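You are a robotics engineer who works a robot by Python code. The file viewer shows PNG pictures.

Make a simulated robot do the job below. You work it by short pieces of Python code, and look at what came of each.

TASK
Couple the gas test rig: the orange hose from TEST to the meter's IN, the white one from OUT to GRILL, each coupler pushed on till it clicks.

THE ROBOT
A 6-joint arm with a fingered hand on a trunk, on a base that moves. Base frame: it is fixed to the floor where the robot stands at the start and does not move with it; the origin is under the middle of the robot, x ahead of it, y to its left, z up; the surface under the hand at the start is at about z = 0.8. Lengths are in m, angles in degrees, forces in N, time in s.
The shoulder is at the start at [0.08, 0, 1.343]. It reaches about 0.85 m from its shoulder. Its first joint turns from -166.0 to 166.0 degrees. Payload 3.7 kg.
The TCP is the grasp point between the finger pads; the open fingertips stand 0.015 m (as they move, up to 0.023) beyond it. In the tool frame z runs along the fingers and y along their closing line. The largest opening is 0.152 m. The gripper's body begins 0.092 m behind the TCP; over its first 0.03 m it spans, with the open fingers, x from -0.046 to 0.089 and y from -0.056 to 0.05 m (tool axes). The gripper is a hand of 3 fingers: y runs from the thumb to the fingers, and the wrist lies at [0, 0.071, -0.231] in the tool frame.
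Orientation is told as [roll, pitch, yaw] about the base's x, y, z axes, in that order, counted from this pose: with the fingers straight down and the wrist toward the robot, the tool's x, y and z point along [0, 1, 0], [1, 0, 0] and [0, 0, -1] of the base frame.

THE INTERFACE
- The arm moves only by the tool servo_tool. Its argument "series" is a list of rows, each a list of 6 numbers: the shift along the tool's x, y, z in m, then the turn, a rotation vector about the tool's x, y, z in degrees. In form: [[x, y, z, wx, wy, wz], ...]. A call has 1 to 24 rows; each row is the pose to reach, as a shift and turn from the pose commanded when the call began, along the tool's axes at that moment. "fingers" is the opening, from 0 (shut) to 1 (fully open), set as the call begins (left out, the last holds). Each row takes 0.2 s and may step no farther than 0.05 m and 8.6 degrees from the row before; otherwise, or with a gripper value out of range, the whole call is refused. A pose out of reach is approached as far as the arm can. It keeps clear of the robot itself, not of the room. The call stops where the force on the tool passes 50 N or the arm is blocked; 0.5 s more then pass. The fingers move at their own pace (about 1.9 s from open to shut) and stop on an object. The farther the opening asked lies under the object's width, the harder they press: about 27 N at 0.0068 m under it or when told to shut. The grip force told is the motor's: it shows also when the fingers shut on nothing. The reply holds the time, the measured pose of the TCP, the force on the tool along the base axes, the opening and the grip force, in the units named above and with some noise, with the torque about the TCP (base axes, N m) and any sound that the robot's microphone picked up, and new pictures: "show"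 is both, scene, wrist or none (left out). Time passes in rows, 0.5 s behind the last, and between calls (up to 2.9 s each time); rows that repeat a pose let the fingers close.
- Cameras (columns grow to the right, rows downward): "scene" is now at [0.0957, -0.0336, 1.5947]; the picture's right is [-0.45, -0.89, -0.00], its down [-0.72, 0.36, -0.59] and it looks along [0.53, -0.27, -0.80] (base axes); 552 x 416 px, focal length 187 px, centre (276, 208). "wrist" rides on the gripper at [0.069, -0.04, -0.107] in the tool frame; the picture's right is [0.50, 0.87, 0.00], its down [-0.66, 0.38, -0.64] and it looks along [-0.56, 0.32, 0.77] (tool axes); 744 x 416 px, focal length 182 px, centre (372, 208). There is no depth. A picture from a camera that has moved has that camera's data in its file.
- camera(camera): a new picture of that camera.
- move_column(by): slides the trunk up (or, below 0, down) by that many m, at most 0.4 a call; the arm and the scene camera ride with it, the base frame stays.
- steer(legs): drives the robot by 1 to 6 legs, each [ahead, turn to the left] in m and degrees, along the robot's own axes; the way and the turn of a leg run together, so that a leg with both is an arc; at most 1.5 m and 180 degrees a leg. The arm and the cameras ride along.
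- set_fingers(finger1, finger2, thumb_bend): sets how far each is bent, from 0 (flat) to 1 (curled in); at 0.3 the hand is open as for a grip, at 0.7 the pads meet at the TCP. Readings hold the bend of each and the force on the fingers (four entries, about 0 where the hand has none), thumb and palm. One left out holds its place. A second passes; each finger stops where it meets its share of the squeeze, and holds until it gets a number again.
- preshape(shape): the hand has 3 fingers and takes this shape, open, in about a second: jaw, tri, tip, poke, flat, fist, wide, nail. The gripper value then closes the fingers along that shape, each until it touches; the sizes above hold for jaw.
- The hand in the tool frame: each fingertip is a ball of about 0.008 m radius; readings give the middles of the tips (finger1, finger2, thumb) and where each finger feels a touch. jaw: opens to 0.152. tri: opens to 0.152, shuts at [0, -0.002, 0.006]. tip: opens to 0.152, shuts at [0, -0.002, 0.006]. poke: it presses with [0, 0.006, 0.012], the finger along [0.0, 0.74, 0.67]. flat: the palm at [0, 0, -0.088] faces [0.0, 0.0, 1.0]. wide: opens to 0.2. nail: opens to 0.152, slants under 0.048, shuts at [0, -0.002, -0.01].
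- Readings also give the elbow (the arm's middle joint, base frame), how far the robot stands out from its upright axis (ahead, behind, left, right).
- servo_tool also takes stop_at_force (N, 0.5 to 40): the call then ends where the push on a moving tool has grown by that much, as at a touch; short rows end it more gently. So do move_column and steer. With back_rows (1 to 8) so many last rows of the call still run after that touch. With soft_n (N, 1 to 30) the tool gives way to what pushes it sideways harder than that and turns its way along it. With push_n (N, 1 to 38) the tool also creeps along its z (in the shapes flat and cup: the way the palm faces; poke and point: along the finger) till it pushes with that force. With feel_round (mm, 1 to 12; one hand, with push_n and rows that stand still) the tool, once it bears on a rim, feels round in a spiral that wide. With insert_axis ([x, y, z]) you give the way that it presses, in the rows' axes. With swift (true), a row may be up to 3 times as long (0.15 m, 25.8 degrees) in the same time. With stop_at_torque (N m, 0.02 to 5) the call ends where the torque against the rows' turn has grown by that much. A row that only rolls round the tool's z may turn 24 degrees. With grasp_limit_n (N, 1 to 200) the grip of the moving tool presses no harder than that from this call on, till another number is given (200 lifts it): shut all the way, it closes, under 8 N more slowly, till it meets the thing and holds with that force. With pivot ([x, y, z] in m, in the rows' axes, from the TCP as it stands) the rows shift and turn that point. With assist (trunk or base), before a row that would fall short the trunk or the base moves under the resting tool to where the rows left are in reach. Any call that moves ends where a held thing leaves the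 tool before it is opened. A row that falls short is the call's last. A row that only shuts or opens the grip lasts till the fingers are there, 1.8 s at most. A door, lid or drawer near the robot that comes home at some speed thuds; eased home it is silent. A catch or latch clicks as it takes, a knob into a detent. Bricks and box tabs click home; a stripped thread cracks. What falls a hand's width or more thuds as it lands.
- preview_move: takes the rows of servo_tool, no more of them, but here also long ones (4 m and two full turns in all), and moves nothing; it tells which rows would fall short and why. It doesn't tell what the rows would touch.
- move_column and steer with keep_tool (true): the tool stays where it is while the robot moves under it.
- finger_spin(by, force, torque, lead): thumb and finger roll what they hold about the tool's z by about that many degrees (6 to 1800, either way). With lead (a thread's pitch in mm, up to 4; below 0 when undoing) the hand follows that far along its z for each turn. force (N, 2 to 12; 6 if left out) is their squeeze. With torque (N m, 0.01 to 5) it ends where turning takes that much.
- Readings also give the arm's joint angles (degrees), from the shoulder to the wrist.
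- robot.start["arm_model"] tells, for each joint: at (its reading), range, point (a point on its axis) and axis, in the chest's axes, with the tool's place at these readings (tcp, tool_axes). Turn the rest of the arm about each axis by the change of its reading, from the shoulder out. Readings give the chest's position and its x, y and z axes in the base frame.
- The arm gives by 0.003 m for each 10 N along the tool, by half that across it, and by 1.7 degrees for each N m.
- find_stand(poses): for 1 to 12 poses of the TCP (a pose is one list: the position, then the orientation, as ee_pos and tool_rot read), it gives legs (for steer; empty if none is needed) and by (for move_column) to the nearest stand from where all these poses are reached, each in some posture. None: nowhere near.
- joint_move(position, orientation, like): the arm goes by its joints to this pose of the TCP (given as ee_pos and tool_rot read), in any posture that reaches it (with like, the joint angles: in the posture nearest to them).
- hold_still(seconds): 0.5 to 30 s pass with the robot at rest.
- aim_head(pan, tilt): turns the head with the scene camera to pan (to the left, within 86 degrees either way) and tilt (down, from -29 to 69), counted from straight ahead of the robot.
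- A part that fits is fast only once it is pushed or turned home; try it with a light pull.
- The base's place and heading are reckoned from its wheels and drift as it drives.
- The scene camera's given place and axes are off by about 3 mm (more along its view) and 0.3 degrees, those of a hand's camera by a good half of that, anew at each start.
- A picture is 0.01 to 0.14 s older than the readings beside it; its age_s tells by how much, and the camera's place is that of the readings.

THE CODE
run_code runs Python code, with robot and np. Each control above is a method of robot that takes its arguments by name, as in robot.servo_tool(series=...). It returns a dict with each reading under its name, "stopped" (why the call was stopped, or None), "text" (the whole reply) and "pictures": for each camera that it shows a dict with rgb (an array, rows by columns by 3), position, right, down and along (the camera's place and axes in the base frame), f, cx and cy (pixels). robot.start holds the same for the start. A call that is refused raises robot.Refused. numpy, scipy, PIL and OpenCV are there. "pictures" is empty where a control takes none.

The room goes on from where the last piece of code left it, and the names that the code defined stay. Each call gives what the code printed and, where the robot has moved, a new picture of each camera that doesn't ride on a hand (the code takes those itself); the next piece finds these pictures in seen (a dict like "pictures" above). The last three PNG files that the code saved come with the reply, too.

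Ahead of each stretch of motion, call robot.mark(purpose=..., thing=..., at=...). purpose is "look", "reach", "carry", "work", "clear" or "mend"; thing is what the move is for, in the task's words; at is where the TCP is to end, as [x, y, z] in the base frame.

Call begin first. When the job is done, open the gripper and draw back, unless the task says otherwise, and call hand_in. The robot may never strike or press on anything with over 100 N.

Request:
begin()

```text
The code runs in /workdir/runs/start0.
time: 0.0
ee_pos: [0.3548, -0.4839, 0.9869]
tool_rot: [0.0, 0.0, 0.0]
wrist_force: [-0.1, -1.2, -0.2]
wrist_torque: [0.02, 0.0, -0.01]
grip_width: 0.1521
grasp_force: 0.1
shape: jaw
bend: [0.3, 0.3, 0.3]
finger forces: [0.0, 0.0, 0.0, 0.0, 0.1, 0.0]
fingertips: [[0.0729, 0.0416, 0.0052], [-0.0733, 0.042, 0.0058], [-0.0006, -0.0841, 0.0063]]
joint angles: [54.5, 71.2, 0.0, 15.8, -33.7, -109.4, -59.6]
elbow: [0.2756, -0.2733, 1.2638]
trunk travel left (down, up): [-0.704, 0.136]
robot x, y, heading: [-0.0027, -0.0001, 0.0]
stands out: [0.486, 0.268, 0.304, 0.569]
chest position: [-0.0003, -0.0009, 1.3438]
chest axes: [[1.0, 0.0, 0.0], [0.0, 1.0, 0.0002], [0.0, -0.0002, 1.0]]
head pan, tilt: [-27.0, 53.5]
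at 0 s; pictures: scene
```

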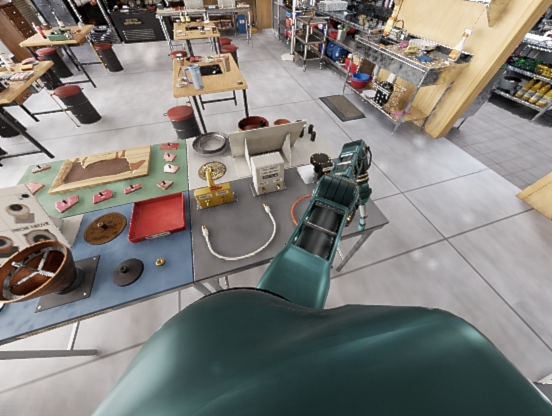

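```python
import numpy as np, cv2
from PIL import Image
print(robot.start.keys())
print(robot.start['arm_model'])
s=robot.camera(camera='scene'); w=robot.camera(camera='wrist')
print(s.keys())
S=s['pictures']['scene']; W=w['pictures']['wrist']
for k in S:
    if k!='rgb': print(k,S[k],W[k])
def save(img,name,box=None,sc=3):
    im=Image.fromarray(img)
    if box: im=im.crop(box)
    im=im.resize((int(im.width*sc),int(im.height*sc)),Image.BICUBIC)
    im.save(name)
save(S['rgb'],'s.png',(170,100,410,300),5)
save(W['rgb'],'w.png',None,2)
```

```text
dict_keys(['stopped', 'text', 'time', 'ee_pos', 'tool_rot', 'wrist_force', 'wrist_torque', 'grip_width', 'grasp_force', 'shape', 'bend', 'finger forces', 'fingertips', 'joint angles', 'elbow', 'trunk travel left (down, up)', 'robot x, y, heading', 'stands out', 'chest position', 'chest axes', 'head pan, tilt', 'pictures', 'arm_model'])
{'at': [54.54, 71.21, 0.0, 15.82, -33.7, -109.42, -59.59], 'range': [[-164.0, 164.0], [-66.0, 124.0], [0.0, 0.0], [2.0, 147.0], [-164.0, 164.0], [-115.0, 55.0], [-172.0, 172.0]], 'point': [[0.08, 0.0003, 0.0983], [0.08, 0.0002, 0.0001], [0.1362, -0.0787, -0.0329], [0.274, -0.2721, -0.0766], [0.3214, -0.3388, -0.116], [0.4246, -0.4835, -0.1252], [0.3796, -0.4836, -0.1788]], 'axis': [[0.0, -0.0002, -1.0], [-0.8145, -0.5802, 0.0001], [0.0, 0.0, 0.0], [-0.8145, -0.5802, 0.0001], [0.5794, -0.8134, -0.0516], [-0.661, -0.506, 0.5542], [-0.6424, -0.0001, -0.7663]], 'slides': [False, False, False, False, False, False, False], 'tcp': [0.354, -0.4836, -0.3558], 'tool_axes': [[0.0001, 1.0, -0.0003], [1.0, -0.0001, 0.0005], [0.0005, -0.0003, -1.0]]}
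dict_keys(['stopped', 'text', 'taken', 'pictures'])
position [ 0.0957 -0.0336  1.5947] [ 0.3145 -0.4148  1.0926]
right [-4.532e-01 -8.914e-01 -2.000e-04] [ 8.656e-01  5.008e-01 -1.000e-04]
down [-0.7169  0.3646 -0.5942] [ 0.3825 -0.661   0.6456]
along [ 0.5298 -0.2692 -0.8043] [ 0.3232 -0.5588 -0.7637]
f 187.2 182.4
cx 276.0 372.0
cy 208.0 208.0
age_s 0.029 0.042
at 0 s; pictures: s.png, w.png
```

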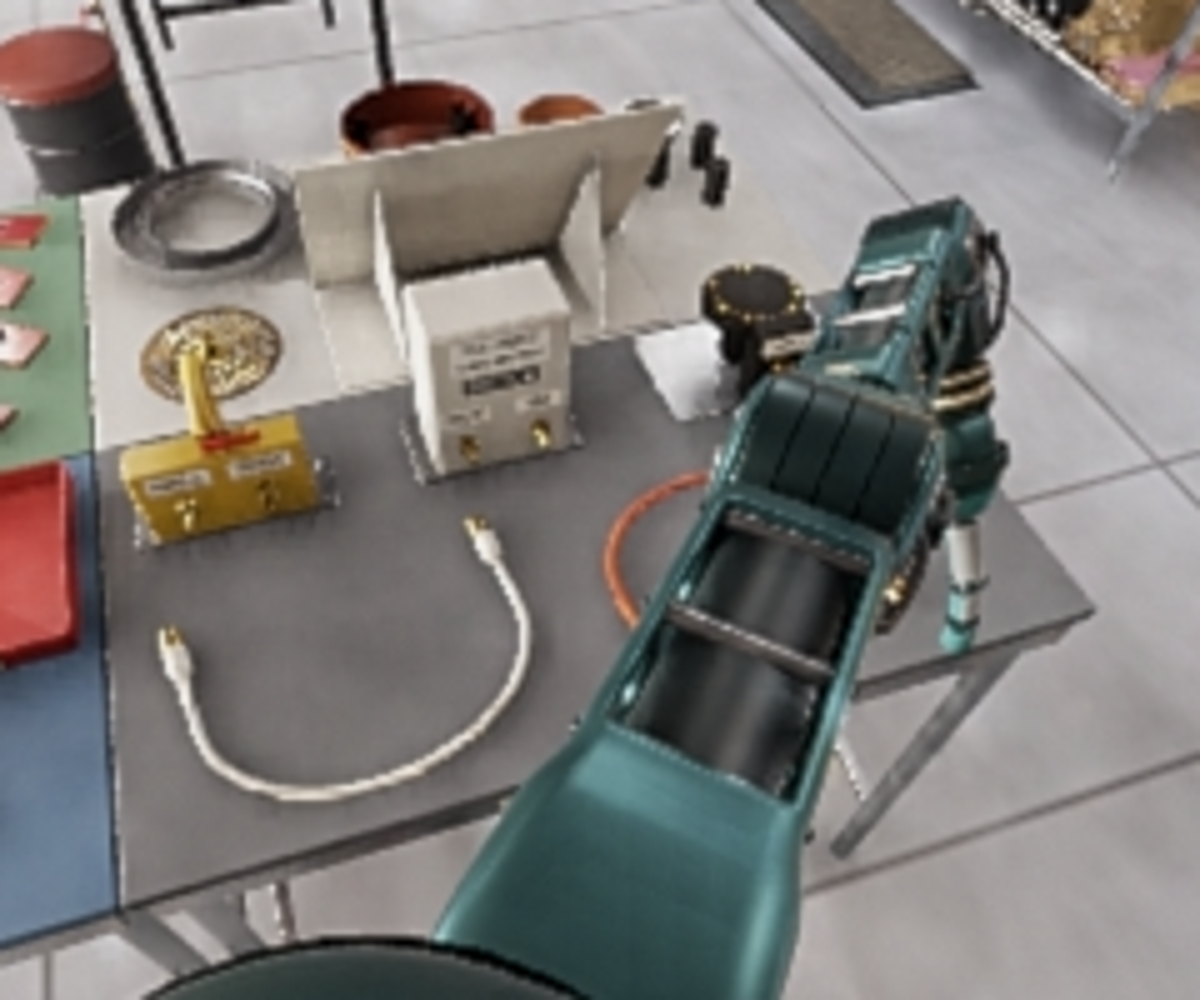

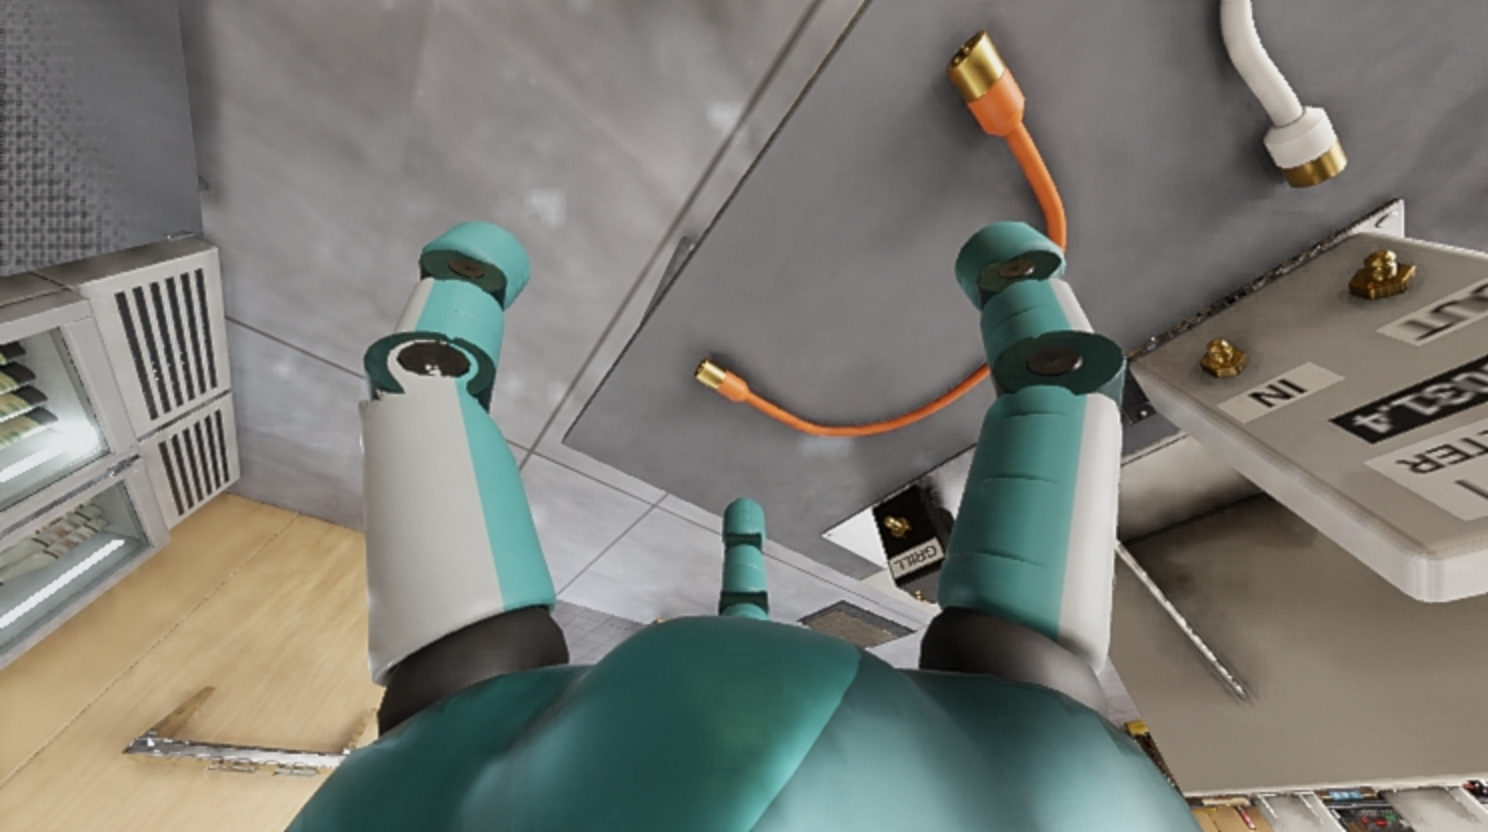

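```python
def ray(P,u,v):
    d=np.array(P['along'])+np.array(P['right'])*(u-P['cx'])/P['f']+np.array(P['down'])*(v-P['cy'])/P['f']
    return np.array(P['position']),d/np.linalg.norm(d)
def onz(P,u,v,z):
    o,d=ray(P,u,v); return o+d*(z-o[2])/d[2]
def proj(P,X):
    r=np.array(X)-np.array(P['position']); z=r@np.array(P['along'])
    return np.array([P['cx']+P['f']*(r@np.array(P['right']))/z,P['cy']+P['f']*(r@np.array(P['down']))/z])
def tri(obs):
    A=np.zeros((3,3));b=np.zeros(3)
    for P,u,v in obs:
        o,d=ray(P,u,v);M=np.eye(3)-np.outer(d,d);A+=M;b+=M@o
    X=np.linalg.solve(A,b)
    return X,[np.round(proj(P,X)-[u,v],1) for P,u,v in obs]
np.set_printoptions(precision=4,suppress=True)
def avg(cam,n=6):
    ps=[robot.camera(camera=cam)['pictures'][cam] for i in range(n)]
    P=dict(ps[-1]); P['rgb']=np.mean([p['rgb'].astype(float) for p in ps],0).round().astype(np.uint8)
    for k in ['position','right','down','along']: P[k]=np.mean([p[k] for p in ps],0)
    return P
S0=avg('scene'); W0=avg('wrist')
def ortho(P,z,xr,yr,res=0.001):
    xs=np.arange(xr[1],xr[0],-res); ys=np.arange(yr[1],yr[0],-res)
    X,Y=np.meshgrid(xs,ys,indexing='ij')
    r=np.stack([X,Y,np.full_like(X,z)],-1)-P['position']
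    zz=r@P['along']; u=P['cx']+P['f']*(r@P['right'])/zz; v=P['cy']+P['f']*(r@P['down'])/zz
    u[zz<0]=-99
    im=cv2.remap(P['rgb'],(u-0.5).astype(np.float32),(v-0.5).astype(np.float32),cv2.INTER_CUBIC)
    im=np.ascontiguousarray(im)
    for x in np.arange(np.ceil(xr[0]*10)/10,xr[1],0.1):
        i=int((xr[1]-x)/res); cv2.line(im,(0,i),(12,i),(255,255,0),1); cv2.putText(im,'%.1f'%x,(14,i+4),0,0.4,(255,255,0))
    for y in np.arange(np.ceil(yr[0]*10)/10,yr[1],0.1):
        j=int((yr[1]-y)/res); cv2.line(im,(j,0),(j,12),(255,255,0),1); cv2.putText(im,'%.1f'%y,(j-10,24),0,0.4,(255,255,0))
    return im
Image.fromarray(ortho(S0,0.8,(0.2,0.9),(-0.9,0.2))).save('o1.png')
Image.fromarray(ortho(W0,0.8,(0.2,0.9),(-0.9,0.2))).save('o2.png')
save(S0['rgb'],'s.png',(185,145,295,220),11)
for n,(a,b) in dict(IN=((542,433),(1224,355)),OUT=((470,447),(1385,272)),wh=((478,527),(1315,168))).items():
    print(n,tri([(S0,170+a[0]/5,100+a[1]/5),(W0,b[0]/2,b[1]/2)]))
```

```text
IN (array([ 0.7055, -0.3573,  0.8509]), [array([-0.1,  0.4]), array([0.3, 1.4])])
OUT (array([ 0.7191, -0.2782,  0.8527]), [array([-0.1,  0.7]), array([0.8, 2.6])])
wh (array([ 0.6527, -0.255 ,  0.8075]), [array([-0. ,  0.3]), array([0.5, 1. ])])
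at 0 s; pictures: o1.png, o2.png, s.png
```

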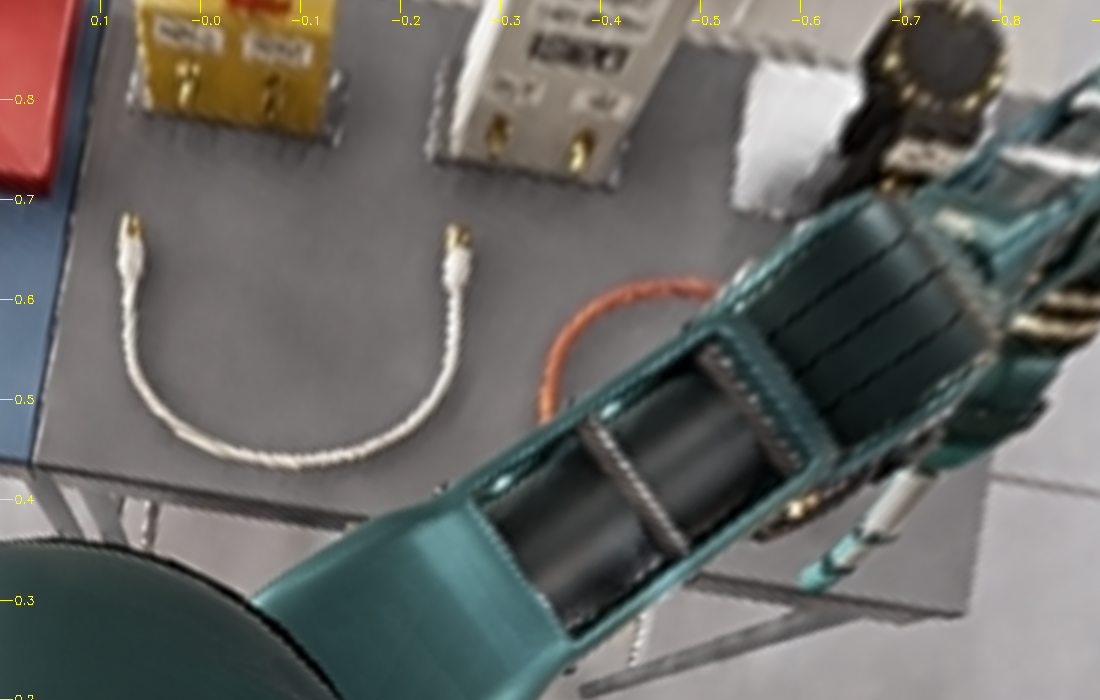

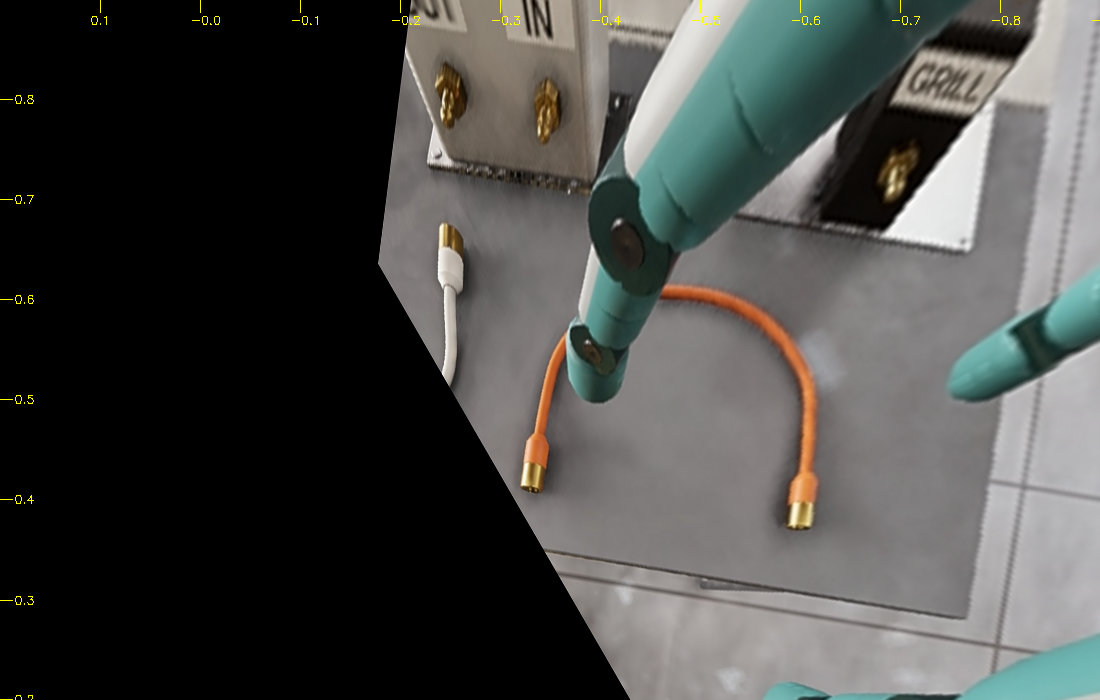

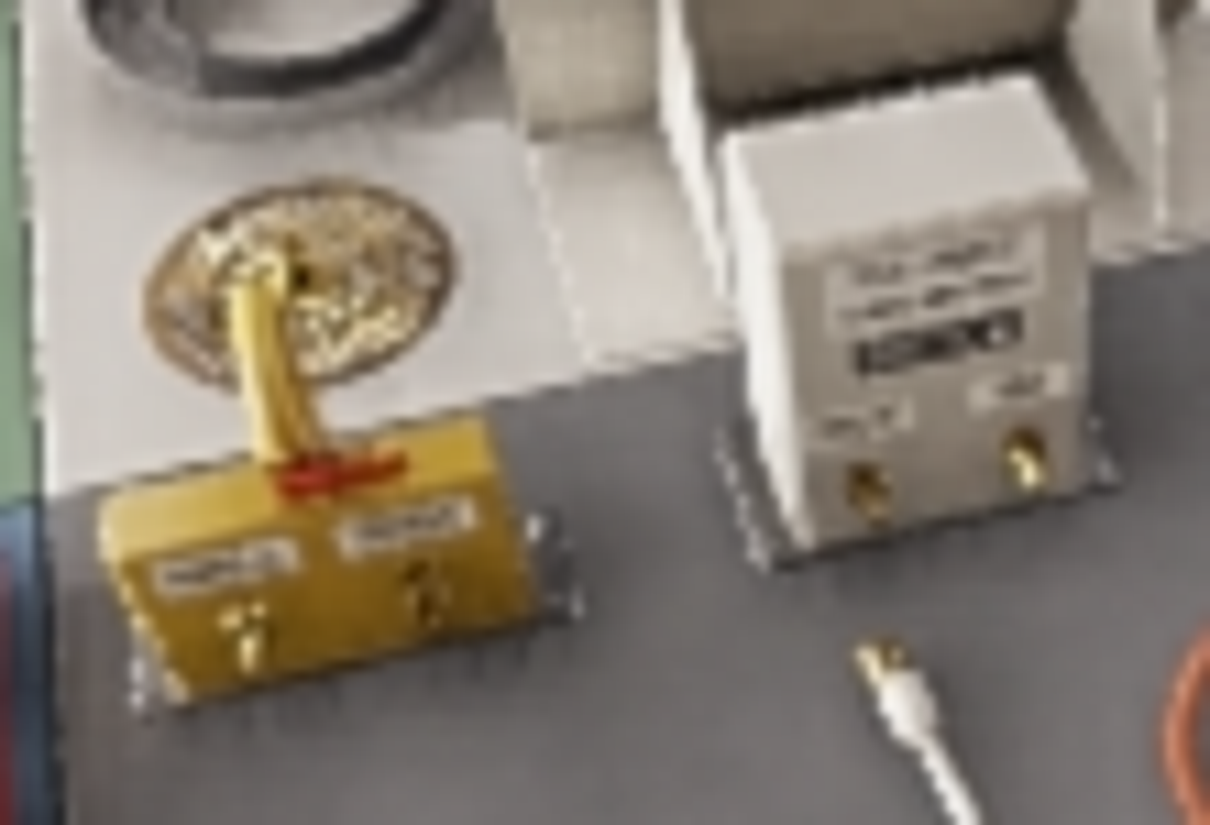

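```python
from scipy.spatial.transform import Rotation as Rot, Slerp
from scipy.optimize import least_squares
AM=robot.start['arm_model']
R0=np.array([[0,1,0],[1,0,0],[0,0,-1.]]).T
def rpy2R(r): return Rot.from_euler('xyz',r,degrees=True).as_matrix()@R0
def R2rpy(R): return Rot.from_matrix(R@R0.T).as_euler('xyz',degrees=True)
JI=[0,1,3,4,5,6]
lo=np.array([AM['range'][i][0] for i in JI]);hi=np.array([AM['range'][i][1] for i in JI])
q0=np.array([AM['at'][i] for i in JI])
PT=np.array([AM['point'][i] for i in JI]);AX=np.array([AM['axis'][i] for i in JI]);AX/=np.linalg.norm(AX,axis=1)[:,None]
def rod(a,t):
    K=np.array([[0,-a[2],a[1]],[a[2],0,-a[0]],[-a[1],a[0],0]]);return np.eye(3)+np.sin(t)*K+(1-np.cos(t))*K@K
def fk(q,full=False):
    R=np.eye(3);t=np.zeros(3);pts=[];axs=[]
    for i in range(6):
        pts.append(R@PT[i]+t);axs.append(R@AX[i])
        Ri=rod(AX[i],np.radians(q[i]-q0[i])); t=t+R@(PT[i]-Ri@PT[i]); R=R@Ri
    p=R@np.array(AM['tcp'])+t; Rt=R@np.array(AM['tool_axes']).T
    return (p,Rt,np.array(pts),np.array(axs)) if full else (p,Rt)
def Rz(a): return rod(np.array([0,0,1.]),np.radians(a))
def ik(p,R,st,qi):
    # st=(x,y,heading,chest z)
    C=Rz(st[2]); pc=C.T@(np.array(p)-[st[0],st[1],st[3]]); Rc=C.T@R
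    q=np.clip(np.array(qi,float),lo,hi)
    for it in range(60):
        a,b,pts,axs=fk(q,True)
        e=np.r_[pc-a,0.2*Rot.from_matrix(Rc@b.T).as_rotvec()]
        if np.linalg.norm(e)<1e-4: break
        J=np.vstack([np.cross(axs,a-pts).T,0.2*axs.T])
        dq=np.degrees(J.T@np.linalg.solve(J@J.T+1e-4*np.eye(6),e))
        dq*=min(1,20/np.abs(dq).max())
        q=np.clip(q+dq,lo,hi)
    return q,np.linalg.norm(e)
def grip_R(head,tilt,roll=0):
    # coupler heading (deg), tool z leaning toward the heading by tilt; camera at the rear
    d=np.array([np.cos(np.radians(head)),np.sin(np.radians(head)),0]);up=np.array([0,0,1.])
    t=np.radians(tilt); z=d*np.sin(t)-up*np.cos(t); x=-(d*np.cos(t)+up*np.sin(t)); y=np.cross(z,x)
    return rod(d,np.radians(roll))@np.array([x,y,z]).T
print(R2rpy(grip_R(-9,20)),R2rpy(grip_R(175,20)))
save(W0['rgb'],'a.png',(455,5,535,85),12)
save(W0['rgb'],'b.png',(590,40,730,200),6)
save(W0['rgb'],'c.png',(335,165,485,305),7)
```

```text
[-20.   0.  81.] [-20.   0. -95.]
at 0 s; pictures: a.png, b.png, c.png
```

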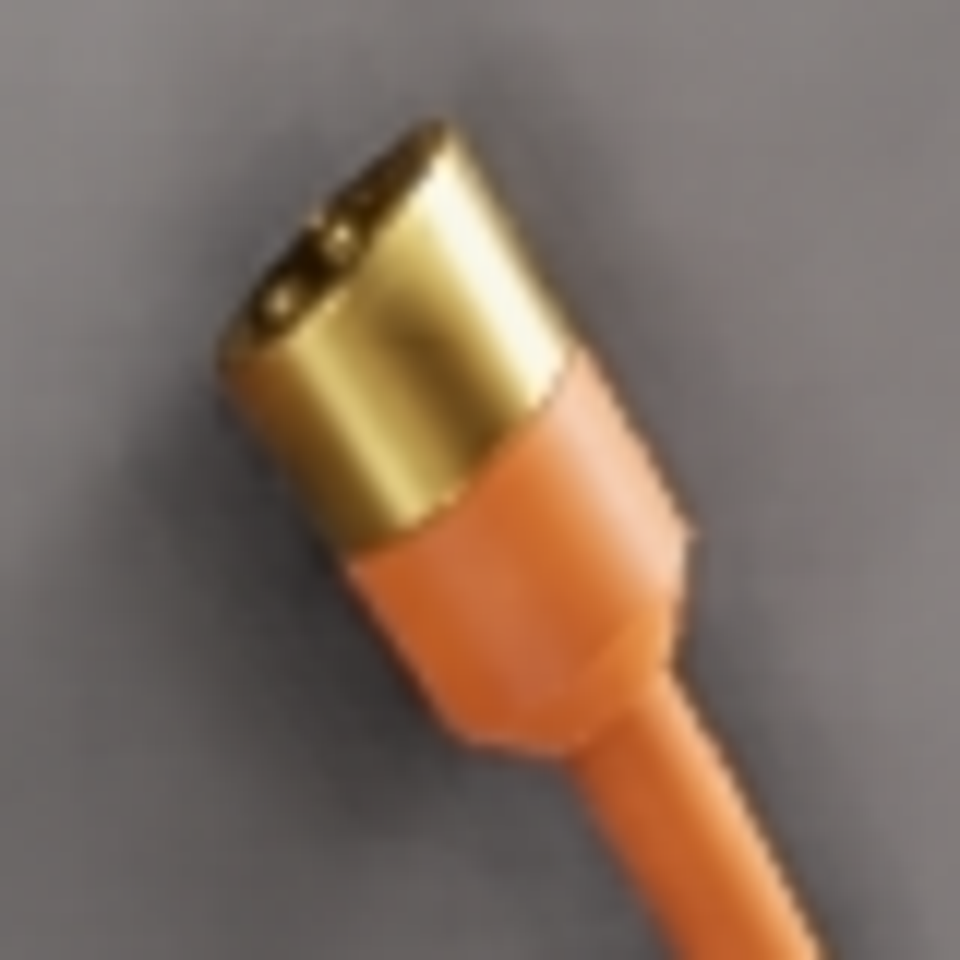

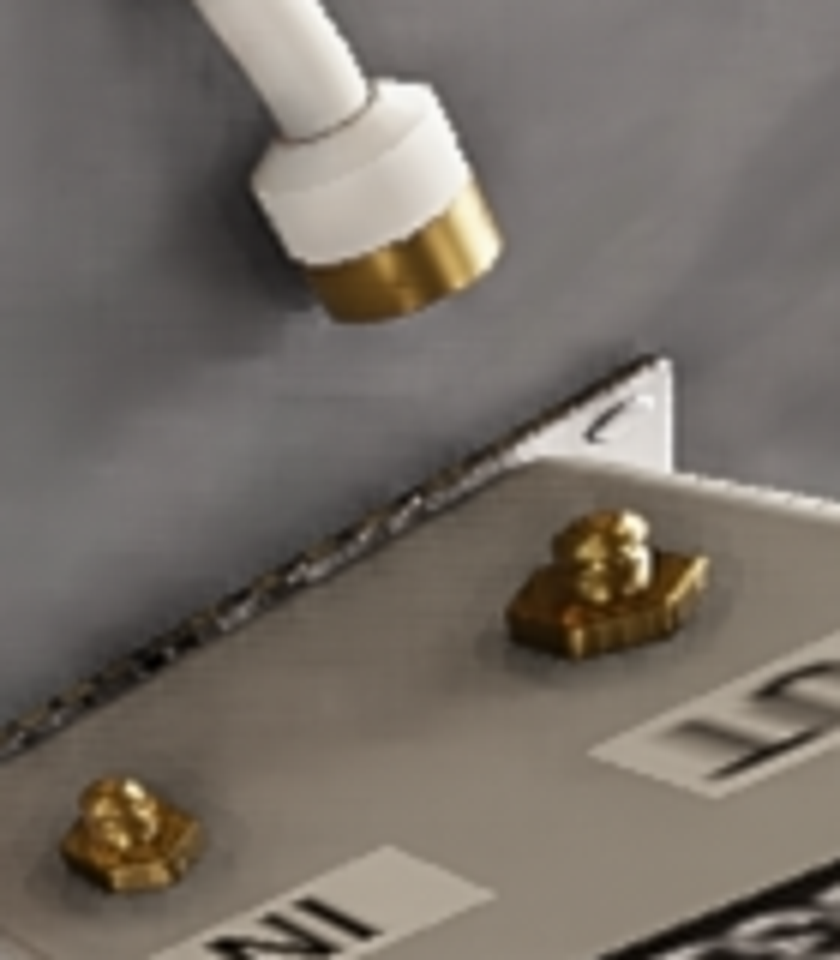

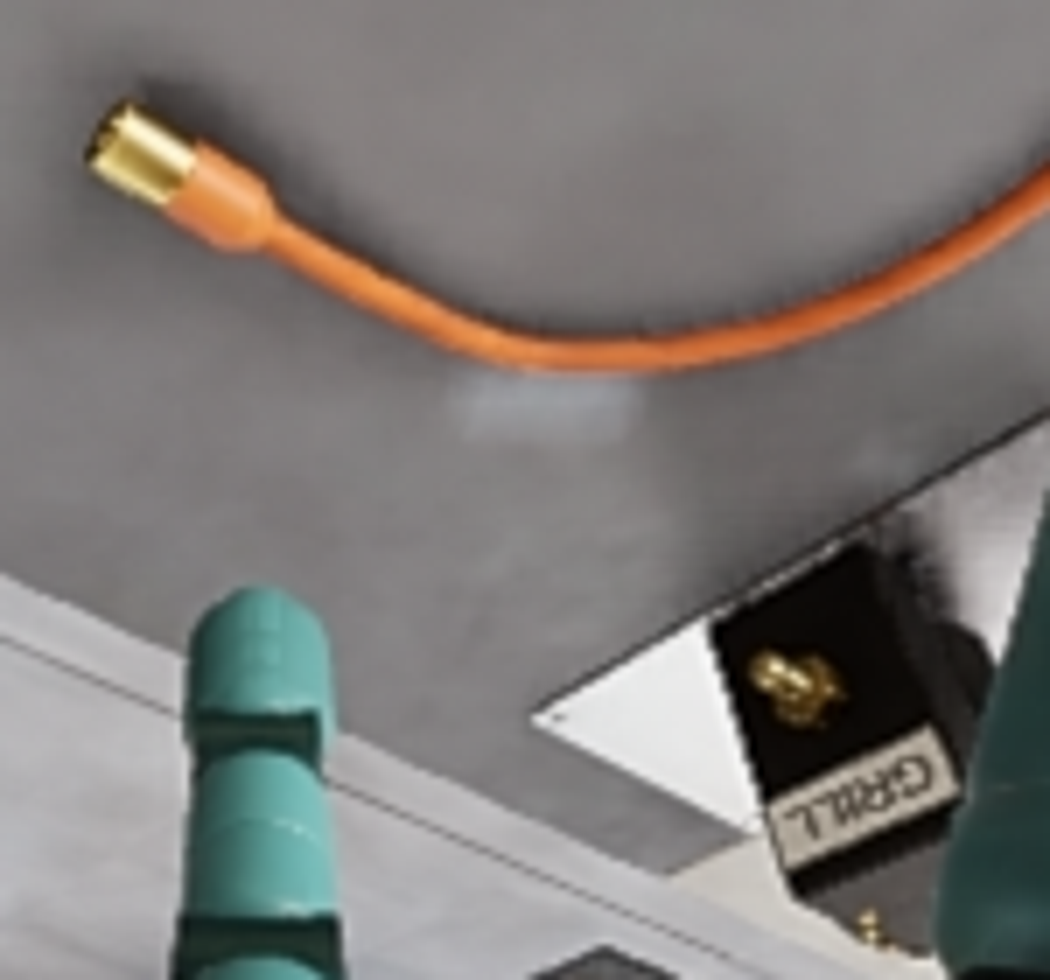

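```python
print('table corner',tri([(S0,170+1095/5,100+610/5),(W0,563/2,442/2)]))
print('meter plate corner',tri([(S0,185+762/11,145+570/11),(W0,590+668/6,40+355/6)]))
def coupler_pts(P,mouth,head,pitch=0):
    d=np.array([np.cos(np.radians(head))*np.cos(np.radians(pitch)),np.sin(np.radians(head))*np.cos(np.radians(pitch)),np.sin(np.radians(pitch))])
    return d
for z in (0.812,0.80):
  print(z)
  for n,(a,b) in dict(mouth=((220,355),(448,122)),sl=((345,562),(580,345)),boot=((455,738),(692,530)),neck=((570,755),(672,668))).items():
    p1=onz(W0,455+a[0]/12,5+a[1]/12,z);p2=onz(W0,455+b[0]/12,5+b[1]/12,z)
    print(' A',n,(p1+p2)/2,np.linalg.norm(p1-p2))
  for n,(a,b) in dict(mouth=((85,157),(130,100)),sl=((165,208),(198,142)),boot=((220,247),(266,180)),neck=((262,240),(280,212))).items():
    p1=onz(W0,335+a[0]/7,165+a[1]/7,z);p2=onz(W0,335+b[0]/7,165+b[1]/7,z)
    print(' B',n,(p1+p2)/2,np.linalg.norm(p1-p2))
print('meter top corners')
for uv in [(785,255),(1088,195),(725,148),(1030,75)]:
    print([onz(S0,185+uv[0]/11,145+uv[1]/11,z) for z in (0.95,0.97,0.99)])
print('meter bottom', onz(S0,185+815/11,145+548/11,0.803), onz(S0,185+1085/11,145+488/11,0.803))
print('block bottom', onz(S0,185+183/11,145+700/11,0.803), onz(S0,185+545/11,145+612/11,0.803))
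for uv in [(118,560),(503,468),(250,655),(425,610),(245,615),(420,578)]:
    print([onz(S0,185+uv[0]/11,145+uv[1]/11,z) for z in (0.84,0.85,0.87,0.89)])
print('grill',[onz(W0,335+765/7,165+668/7,z) for z in (0.84,0.85,0.86)],onz(W0,335+708/7,165+622/7,0.803),onz(W0,335+858/7,165+540/7,0.803))
```

```text
table corner (array([ 0.2833, -0.757 ,  0.8062]), [array([-0.1,  0.2]), array([0. , 0.4])])
meter plate corner (array([ 0.74  , -0.2263,  0.7997]), [array([-0. ,  0.3]), array([0.5, 1.3])])
0.812
 A mouth [ 0.4069 -0.3337  0.812 ] 0.02108971653995851
 A sl [ 0.4296 -0.3373  0.812 ] 0.021975643977610915
 A boot [ 0.4507 -0.3404  0.812 ] 0.022635254647214925
 A neck [ 0.4603 -0.3416  0.812 ] 0.00981575507899178
 B mouth [ 0.3701 -0.5894  0.812 ] 0.021616363758280074
 B sl [ 0.3935 -0.5927  0.812 ] 0.02326868073210533
 B boot [ 0.4139 -0.5956  0.812 ] 0.025896116009430124
 B neck [ 0.4226 -0.5952  0.812 ] 0.010747372232771132
0.8
 A mouth [ 0.4108 -0.3303  0.8   ] 0.021991628865259672
 A sl [ 0.4345 -0.334   0.8   ] 0.022915443434957168
 A boot [ 0.4565 -0.3372  0.8   ] 0.02360326268629756
 A neck [ 0.4666 -0.3385  0.8   ] 0.010235530777309309
 B mouth [ 0.3725 -0.5969  0.8   ] 0.02254079841651008
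 B sl [ 0.3969 -0.6003  0.8   ] 0.02426377755600144
 B boot [ 0.4181 -0.6033  0.8   ] 0.027003576423233238
 B neck [ 0.4272 -0.6029  0.8   ] 0.011206989006802738
meter top corners
[array([ 0.7898, -0.2744,  0.95  ]), array([ 0.7683, -0.267 ,  0.97  ]), array([ 0.7467, -0.2595,  0.99  ])]
[array([ 0.7633, -0.4191,  0.95  ]), array([ 0.7425, -0.4072,  0.97  ]), array([ 0.7218, -0.3952,  0.99  ])]
[array([ 0.8732, -0.2789,  0.95  ]), array([ 0.8491, -0.2713,  0.97  ]), array([ 0.825 , -0.2637,  0.99  ])]
[array([ 0.8564, -0.4365,  0.95  ]), array([ 0.8328, -0.424 ,  0.97  ]), array([ 0.8092, -0.4115,  0.99  ])]
meter bottom [ 0.7408 -0.2562  0.803 ] [ 0.7148 -0.3968  0.803 ]
block bottom [0.7903 0.051  0.803 ] [ 0.7632 -0.1209  0.803 ]
[array([0.8549, 0.0546, 0.84  ]), array([0.8449, 0.0534, 0.85  ]), array([0.8248, 0.0511, 0.87  ]), array([0.8046, 0.0487, 0.89  ])]
[array([ 0.8284, -0.129 ,  0.84  ]), array([ 0.8187, -0.1277,  0.85  ]), array([ 0.7992, -0.1252,  0.87  ]), array([ 0.7798, -0.1227,  0.89  ])]
[array([0.7696, 0.0132, 0.84  ]), array([0.7607, 0.0126, 0.85  ]), array([0.7428, 0.0113, 0.87  ]), array([0.7249, 0.0101, 0.89  ])]
[array([ 0.7587, -0.067 ,  0.84  ]), array([ 0.7499, -0.0666,  0.85  ]), array([ 0.7323, -0.0657,  0.87  ]), array([ 0.7148, -0.0648,  0.89  ])]
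[array([0.794 , 0.0091, 0.84  ]), array([0.7848, 0.0086, 0.85  ]), array([0.7663, 0.0074, 0.87  ]), array([0.7478, 0.0063, 0.89  ])]
[array([ 0.7786, -0.0708,  0.84  ]), array([ 0.7696, -0.0704,  0.85  ]), array([ 0.7515, -0.0694,  0.87  ]), array([ 0.7334, -0.0684,  0.89  ])]
grill [array([ 0.6536, -0.6552,  0.84  ]), array([ 0.6402, -0.6457,  0.85  ]), array([ 0.6268, -0.6362,  0.86  ])] [ 0.663  -0.6791  0.803 ] [ 0.6753 -0.6164  0.803 ]
at 0 s; pictures: none, as the robot has not moved
```

```python
TILT=22
poses={'B':((0.397,-0.594,0.82),172),'T1':((0.75,0.0,0.86),-9),'T2':((0.74,-0.08,0.86),-9),'A':((0.43,-0.33,0.82),180),
'IN':((0.695,-0.365,0.86),-9),'OUT':((0.708,-0.287,0.86),-9),'G':((0.63,-0.655,0.86),-9),'R':((0.64,-0.26,0.82),0),'L':((0.65,0.06,0.82),0)}
wr=np.array([0,0.071,-0.231])
for n,(p,h) in poses.items(): print(n,np.array(p)+grip_R(h,TILT)@wr)
print(fk(q0,True)[2])
fs=robot.find_stand(poses=[list(p)+list(R2rpy(grip_R(h,TILT))) for p,h in poses.values()])
print(fs['text'])
def allik(p,R,st,n=25):
    out=[];rng=np.random.default_rng(0)
    for i in range(n):
        q,e=ik(p,R,st,rng.uniform(lo,hi))
        if e<1e-3 and not any(np.abs(q-o).max()<2 for o in out): out.append(q)
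    return out
for st in [(0.12,-0.2,-30,1.25),(0.12,-0.2,-30,1.34)]:
    print(st)
    for n,(p,h) in poses.items(): print(n,[np.round(q).tolist() for q in allik(p,grip_R(h,TILT),st)])
```

```text
B [ 0.4728 -0.6764  1.0342]
T1 [0.6756 0.0837 1.0742]
T2 [0.6656 0.0037 1.0742]
A [ 0.5165 -0.401   1.0342]
IN [ 0.6206 -0.2813  1.0742]
OUT [ 0.6336 -0.2033  1.0742]
G [ 0.5556 -0.5713  1.0742]
R [ 0.5535 -0.189   1.0342]
L [0.5635 0.131  1.0342]
[[ 0.08    0.0003  0.0983]
 [ 0.08    0.0002  0.0001]
 [ 0.274  -0.2721 -0.0766]
 [ 0.3214 -0.3388 -0.116 ]
 [ 0.4246 -0.4835 -0.1252]
 [ 0.3796 -0.4836 -0.1788]]
legs: None
by: None
(0.12, -0.2, -30, 1.25)
B []
T1 []
T2 [[-57.0, 47.0, 58.0, -47.0, -109.0, -60.0]]
A []
IN [[-24.0, 28.0, 94.0, -42.0, -99.0, -94.0]]
OUT [[-35.0, 30.0, 90.0, -46.0, -104.0, -86.0]]
G [[12.0, 38.0, 74.0, -23.0, -74.0, -117.0]]
R [[-38.0, 15.0, 105.0, -44.0, -101.0, -90.0]]
L [[-75.0, 44.0, 55.0, -45.0, -111.0, -49.0]]
(0.12, -0.2, -30, 1.34)
B []
T1 []
T2 [[-57.0, 49.0, 34.0, -44.0, -93.0, -44.0]]
A []
IN [[-24.0, 24.0, 80.0, -41.0, -86.0, -83.0]]
OUT [[-35.0, 26.0, 77.0, -44.0, -92.0, -74.0]]
G [[12.0, 36.0, 59.0, -27.0, -58.0, -108.0]]
R [[-38.0, 12.0, 90.0, -43.0, -88.0, -78.0]]
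L []
at 0 s; pictures: scene
```

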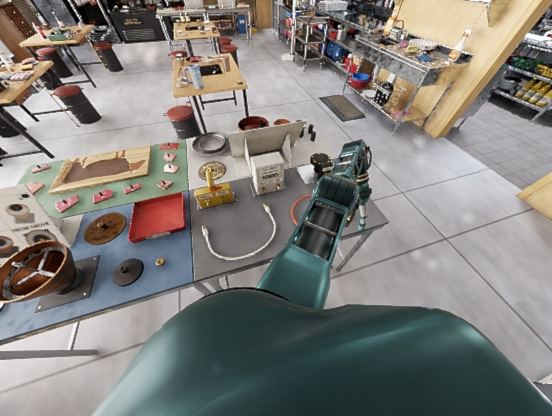

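```python
Wc=PT[4].copy()
print('wrist in tool',np.array(AM['tool_axes'])@(Wc-AM['tcp']),'flange axis in tool',np.array(AM['tool_axes'])@AX[5], np.array(AM['tool_axes'])@(PT[5]-AM['tcp']))
for q4 in (2,10,20,40,60,90):
    q=q0.copy();q[2]=q4; print(q4,np.linalg.norm(fk(q,True)[2][4]-PT[1]))
def best(p,R,st,qi=None):
    Wp=np.array(p)+R@wr; sh=np.array([st[0],st[1],0])+Rz(st[2])@[0.08,0,0]
    a=-(np.degrees(np.arctan2(Wp[1]-sh[1],Wp[0]-sh[0]))-st[2])
    for q7,q5 in ((-80,-40),(60,0),(130,20),(0,-20)):
        q,e=ik(p,R,st,[a,35,50,q5,-90,q7])
        if e<1e-3: return q
    return None
import itertools,time
t=time.time()
for n in ['B','A','T1','T2','L','IN','G']:
    p,h=poses[n];R=grip_R(h,TILT);print(n)
    for x in (0.25,0.2,0.15,0.08):
        row=[]
        for y in (0,-0.1,-0.2,-0.3,-0.4):
            s=''
            for z in (1.2,1.27,1.34,1.41,1.47):
                Wp=np.array(p)+R@wr
                if np.linalg.norm(Wp-[x,y,z])>0.62: s+='.';continue
                q=best(p,R,(x-0.08,y,0,z)); s+='x' if q is None else 'O'
            row.append(s)
        print('  ',x,row)
print(time.time()-t)
```

```text
wrist in tool [ 0.      0.0707 -0.2306] flange axis in tool [ 0.0001 -0.6428  0.766 ] [-0.0001  0.0257 -0.177 ]
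2 0.6040884318402707
10 0.6068146111989416
20 0.6061352978022333
40 0.5912152760188815
60 0.5586724316091545
90 0.47927584528907946
B
   0.25 ['.....', '.....', 'xxO..', 'xxxxx', 'xxxxO']
   0.2 ['.....', '.....', 'xx...', 'xxxO.', 'xxxxO']
   0.15 ['.....', '.....', 'x....', 'xxx..', 'xxxxx']
   0.08 ['.....', '.....', '.....', 'xx...', 'xxxx.']
A
   0.25 ['xxxx.', 'xxxxO', 'xxxxO', 'xxxxO', 'xxxOO']
   0.2 ['xxx..', 'xxxxx', 'xxxxO', 'xxxxO', 'xxxOO']
   0.15 ['xx...', 'xxxO.', 'xxxxO', 'xxxOO', 'xxxOO']
   0.08 ['x....', 'xxx..', 'xxxx.', 'xxxO.', 'xxOOx']
T1
   0.25 ['OOOOO', 'xOOOx', 'xOOx.', 'xO...', '.....']
   0.2 ['OOOO.', 'OOOx.', 'OOx..', '.....', '.....']
   0.15 ['OOO..', 'OOx..', 'x....', '.....', '.....']
   0.08 ['x....', '.....', '.....', '.....', '.....']
T2
   0.25 ['OOOOO', 'xOOOO', 'xOOOx', 'xxOx.', 'xx...']
   0.2 ['OOOOx', 'OOOOx', 'xOOx.', 'xOx..', '.....']
   0.15 ['OOOx.', 'OOO..', 'OOx..', 'x....', '.....']
   0.08 ['Ox...', 'O....', '.....', '.....', '.....']
L
   0.25 ['xOOOO', 'xxOOO', 'xxOO.', 'xOx..', '.....']
   0.2 ['OOOOO', 'xOOOx', 'xOOx.', 'Ox...', '.....']
   0.15 ['OOOOx', 'OOOO.', 'OOx..', 'x....', '.....']
   0.08 ['OOO..', 'OOx..', 'x....', '.....', '.....']
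IN
   0.25 ['OOOOx', 'OOOOO', 'OOOOO', 'xOOOO', 'xOOOO']
   0.2 ['OOOO.', 'OOOOO', 'OOOOO', 'OOOOO', 'xOOOO']
   0.15 ['OOx..', 'OOOO.', 'OOOO.', 'OOOOx', 'OOOO.']
   0.08 ['.....', 'OO...', 'OOO..', 'OOO..', 'OOx..']
G
   0.25 ['.....', 'OO...', 'OOOO.', 'OOOOO', 'OOOOO']
   0.2 ['.....', 'O....', 'OOOx.', 'OOOOO', 'OOOOO']
   0.15 ['.....', '.....', 'OOx..', 'OOOO.', 'OOOOO']
   0.08 ['.....', '.....', 'x....', 'OOx..', 'OOOO.']
36.84797263145447
at 0 s; pictures: none, as the robot has not moved
```

```python
save(S0['rgb'],'a.png',(0,240,400,400),4)
def P7(p,h,t,r=0): return list(p)+list(R2rpy(grip_R(h,t,r)))
for name,ps in {'A':[P7((0.432,-0.337,0.815),188,15)],'T':[P7((0.75,0,0.86),-9,15)],'A+T':[P7((0.432,-0.337,0.815),188,10),P7((0.75,0,0.86),-9,10)],
 'T+G':[P7((0.75,0,0.86),-9,15),P7((0.63,-0.655,0.86),-9,22)],'T+G+L':[P7((0.75,0,0.86),-9,15),P7((0.63,-0.655,0.86),-9,22),P7((0.65,0.06,0.82),0,20)],
 'far':[P7((0.85,-0.3,0.86),-9,15)],'far2':[P7((0.9,-0.3,0.86),-9,15)],'far3':[P7((0.95,-0.3,0.86),-9,15)]}.items():
    print(name,robot.find_stand(poses=ps)['text'].replace('\n',' '))
print(onz(S0,170+838/5,100+852/5,0))
```

```text
A legs: [[0.0, -80.5], [0.4562, 0.0], [0.0, 80.5]] by: 0.0
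T legs: [[0.0, 45.0], [0.2121, 0.0], [0.0, -45.0]] by: -0.2
A+T legs: [[0.0, -31.0], [0.4373, 0.0], [0.0, 16.0]] by: 0.1
T+G legs: [[0.0, -45.0], [0.3182, 0.0], [0.0, 45.0]] by: 0.0
T+G+L legs: [[0.0, -33.7], [0.2704, 0.0], [0.0, 33.7]] by: 0.0
far legs: [[0.0, -26.6], [0.3354, 0.0], [0.0, 26.6]] by: -0.1
far2 legs: [[0.0, -26.6], [0.3354, 0.0], [0.0, 26.6]] by: -0.2
far3 legs: [[0.0, -31.0], [0.4373, 0.0], [0.0, 31.0]] by: -0.1
[ 0.3211 -0.7351  0.    ]
at 0 s; pictures: scene, a.png
```

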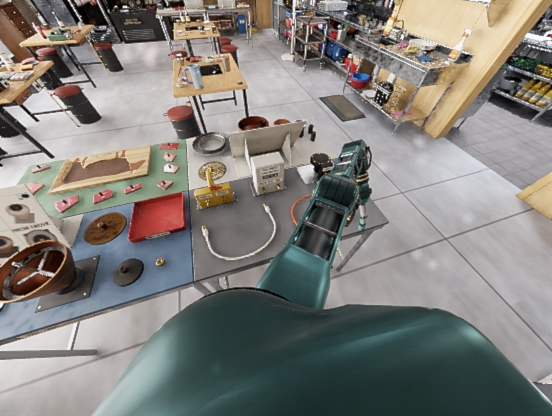

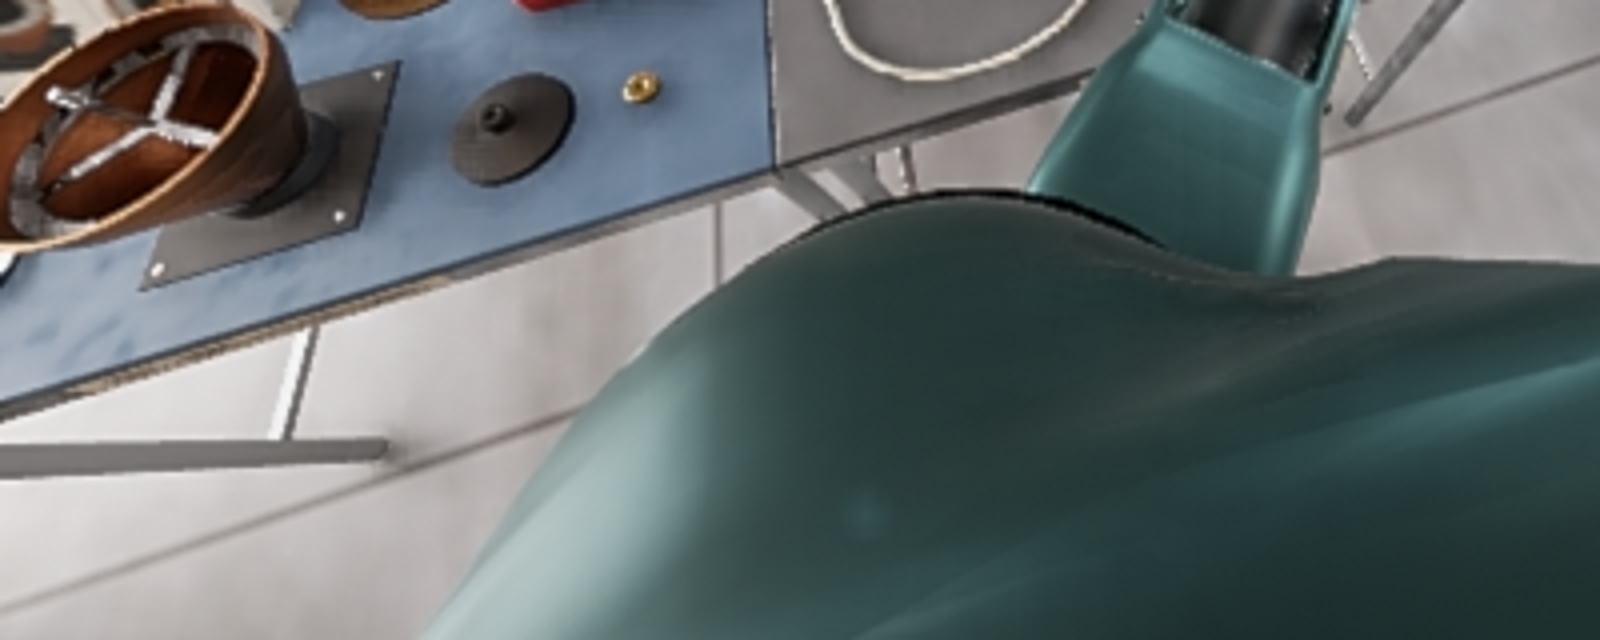

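```python
TILT=20
poses={'A':((0.432,-0.337,0.815),188),'B?':((0.42,-0.45,0.815),200),'T1':((0.745,0.0,0.856),-9),'T2':((0.735,-0.08,0.856),-9),
'IN':((0.695,-0.365,0.856),-9),'OUT':((0.708,-0.287,0.856),-9),'G':((0.63,-0.655,0.856),-9),'R':((0.64,-0.26,0.815),0),'L':((0.65,0.06,0.815),0)}
for hd,ds in ((-45,0.225),(-45,0.25),(-52,0.24)):
    c=ds*np.array([np.cos(np.radians(hd)),np.sin(np.radians(hd))]);print(hd,ds,c)
    for n,(p,h) in poses.items():
        s=[]
        for z in (1.22,1.28,1.34,1.41,1.475):
            R=grip_R(h,TILT)
            sh=np.r_[c+0.08*c/ds,z]
            q=best(p,R,(c[0],c[1],hd,z)) if np.linalg.norm(p+R@wr-sh)<0.61 else None
            s.append('     -      ' if q is None else '%3d %4d %4d'%(q[2],q[4],q[5]))
        print('  %-3s'%n,' | '.join(s))
```

```text
-45 0.225 [ 0.1591 -0.1591]
  A        -       |      -       |      -       |      -       |  55 -109   58
  B?       -       |      -       |      -       |      -       |  27 -102   34
  T1   54 -114  -57 |  42 -106  -48 |      -       |      -       |      -      
  T2       -       |  67 -109  -62 |  54 -100  -53 |  23  -83  -37 |      -      
  IN  100 -104 -102 |  93  -95  -95 |  84  -86  -87 |  69  -75  -77 |  48  -62  -64
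  OUT  98 -109  -95 |  91 -101  -87 |  82  -92  -79 |  67  -81  -68 |  44  -68  -55
  G    76  -78 -122 |  68  -68 -118 |  56  -56 -112 |  28  -38  -97 |      -      
  R   113 -106  -99 | 105  -96  -90 |  94  -87  -82 |  78  -75  -71 |  58  -64  -59
  L        -       |  61 -111  -50 |  45 -100  -40 |      -       |      -      
-45 0.25 [ 0.1768 -0.1768]
  A        -       |      -       |      -       |      -       |  63 -110   60
  B?       -       |      -       |      -       |      -       |  44 -109   35
  T1       -       |  46 -109  -47 |  16  -92  -32 |      -       |      -      
  T2       -       |  70 -112  -61 |  58 -103  -52 |  33  -89  -38 |      -      
  IN  105 -107 -102 |  99  -98  -95 |  90  -89  -87 |  75  -78  -77 |  56  -66  -65
  OUT 103 -112  -95 |  96 -104  -87 |  87  -95  -78 |  72  -84  -68 |  52  -72  -56
  G    84  -82 -124 |  77  -72 -120 |  66  -61 -114 |  47  -45 -105 |      -      
  R   117 -108  -98 | 108  -99  -88 |  98  -90  -80 |  82  -78  -69 |  62  -67  -58
  L        -       |  61 -113  -48 |  45 -102  -37 |      -       |      -      
-52 0.24 [ 0.1478 -0.1891]
  A        -       |      -       |      -       |      -       |  55 -106   64
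  B?       -       |      -       |      -       |      -       |  35 -105   39
  T1   25 -105  -44 |      -       |      -       |      -       |      -      
  T2   61 -114  -64 |  51 -106  -55 |  33  -94  -44 |      -       |      -      
  IN   96 -105  -98 |  90  -97  -90 |  80  -88  -82 |  64  -77  -72 |  40  -63  -58
  OUT  92 -110  -90 |  85 -102  -82 |  76  -94  -74 |  59  -82  -63 |  30  -67  -47
  G    80  -81 -119 |  72  -72 -115 |  61  -61 -109 |  39  -44  -97 |      -      
  R   108 -107  -94 | 100  -99  -85 |  89  -89  -77 |  72  -78  -66 |  50  -66  -53
  L    55 -114  -51 |  41 -104  -42 |      -       |      -       |      -
at 0 s; pictures: none, as the robot has not moved
```

```python
def brief(r,keys=('stopped','time','ee_pos','tool_rot','wrist_force','wrist_torque','grip_width','grasp_force','bend','finger forces','fingertips','joint angles','robot x, y, heading','chest position','stands out')):
    global last
    last=r
    print(r['text'])
robot.mark(purpose='reach',thing='orange hose, left coupler',at=[0.432,-0.337,0.815])
r=robot.steer(legs=[[0,-45],[0.235,0]]); brief(r)
if not r['stopped']:
    r=robot.move_column(by=0.13); brief(r)
    r=robot.aim_head(pan=30,tilt=53); brief(r)
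```

```text
time: 3.7
ee_pos: [0.0624, -0.7627, 0.9871]
tool_rot: [0.0, 0.3, -46.1]
wrist_force: [0.5, -0.4, -0.5]
wrist_torque: [0.02, 0.05, 0.02]
grip_width: 0.1521
grasp_force: 0.0
shape: jaw
bend: [0.3, 0.3, 0.3]
finger forces: [0.0, 0.1, 0.0, 0.0, 0.0, 0.0]
fingertips: [[0.0729, 0.0416, 0.0052], [-0.0733, 0.042, 0.0058], [-0.0006, -0.0841, 0.0063]]
joint angles: [54.5, 71.4, 0.0, 15.6, -33.8, -109.5, -59.6]
elbow: [0.1563, -0.5579, 1.268]
trunk travel left (down, up): [-0.703, 0.137]
robot x, y, heading: [0.1637, -0.1693, -46.0]
stands out: [0.491, 0.268, 0.304, 0.569]
chest position: [0.1664, -0.1737, 1.3432]
chest axes: [[0.6934, -0.7206, -0.0042], [0.7206, 0.6934, 0.0002], [0.0027, -0.0032, 1.0]]
head pan, tilt: [-26.9, 53.5]
time: 5.8
ee_pos: [0.0606, -0.7601, 1.1161]
tool_rot: [0.0, 0.0, -46.1]
wrist_force: [0.1, 0.5, 0.2]
wrist_torque: [-0.01, 0.0, 0.01]
grip_width: 0.1521
grasp_force: 0.1
shape: jaw
bend: [0.3, 0.3, 0.3]
finger forces: [0.0, 0.1, 0.1, 0.0, 0.0, 0.0]
fingertips: [[0.0729, 0.0416, 0.0052], [-0.0733, 0.042, 0.0058], [-0.0006, -0.0841, 0.0063]]
joint angles: [54.5, 71.0, 0.0, 15.9, -33.7, -109.4, -59.5]
elbow: [0.1572, -0.5566, 1.3956]
trunk travel left (down, up): [-0.833, 0.007]
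robot x, y, heading: [0.1637, -0.1694, -46.0]
stands out: [0.486, 0.268, 0.304, 0.568]
chest position: [0.163, -0.1698, 1.475]
chest axes: [[0.6934, -0.7206, 0.0001], [0.7206, 0.6934, 0.0002], [-0.0002, -0.0001, 1.0]]
head pan, tilt: [-27.0, 53.5]
time: 7.4
ee_pos: [0.06, -0.7596, 1.1177]
tool_rot: [-0.1, 0.0, -46.1]
wrist_force: [-0.5, 0.5, -0.4]
wrist_torque: [0.04, 0.02, 0.02]
grip_width: 0.1521
grasp_force: 0.1
shape: jaw
bend: [0.3, 0.3, 0.3]
finger forces: [0.0, 0.1, 0.1, 0.0, 0.2, 0.0]
fingertips: [[0.0729, 0.0416, 0.0052], [-0.0733, 0.042, 0.0058], [-0.0006, -0.0841, 0.0063]]
joint angles: [54.5, 71.0, 0.0, 16.0, -33.7, -109.5, -59.6]
elbow: [0.1586, -0.5576, 1.3979]
trunk travel left (down, up): [-0.833, 0.007]
robot x, y, heading: [0.1637, -0.1694, -46.0]
stands out: [0.486, 0.268, 0.304, 0.569]
chest position: [0.1632, -0.1699, 1.4751]
chest axes: [[0.6934, -0.7206, -0.0001], [0.7206, 0.6934, 0.0002], [-0.0001, -0.0002, 1.0]]
head pan, tilt: [29.9, 53.0]
at 7 s; pictures: scene
```

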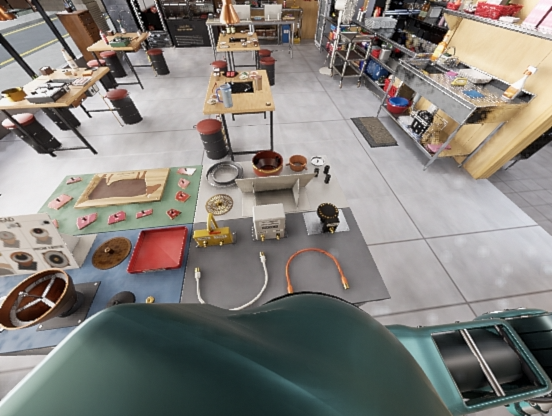

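```python
S1=avg('scene',8); W1=avg('wrist',3)
Image.fromarray(ortho(S1,0.811,(0.25,0.9),(-0.85,0.2))).save('o1.png')
save(S1['rgb'],'s.png',(185,195,365,305),8)
save(W1['rgb'],'w.png',None,1.5)
print(S1['position'])
```

```text
[ 0.2548 -0.2123  1.7263]
at 7 s; pictures: o1.png, s.png, w.png
```

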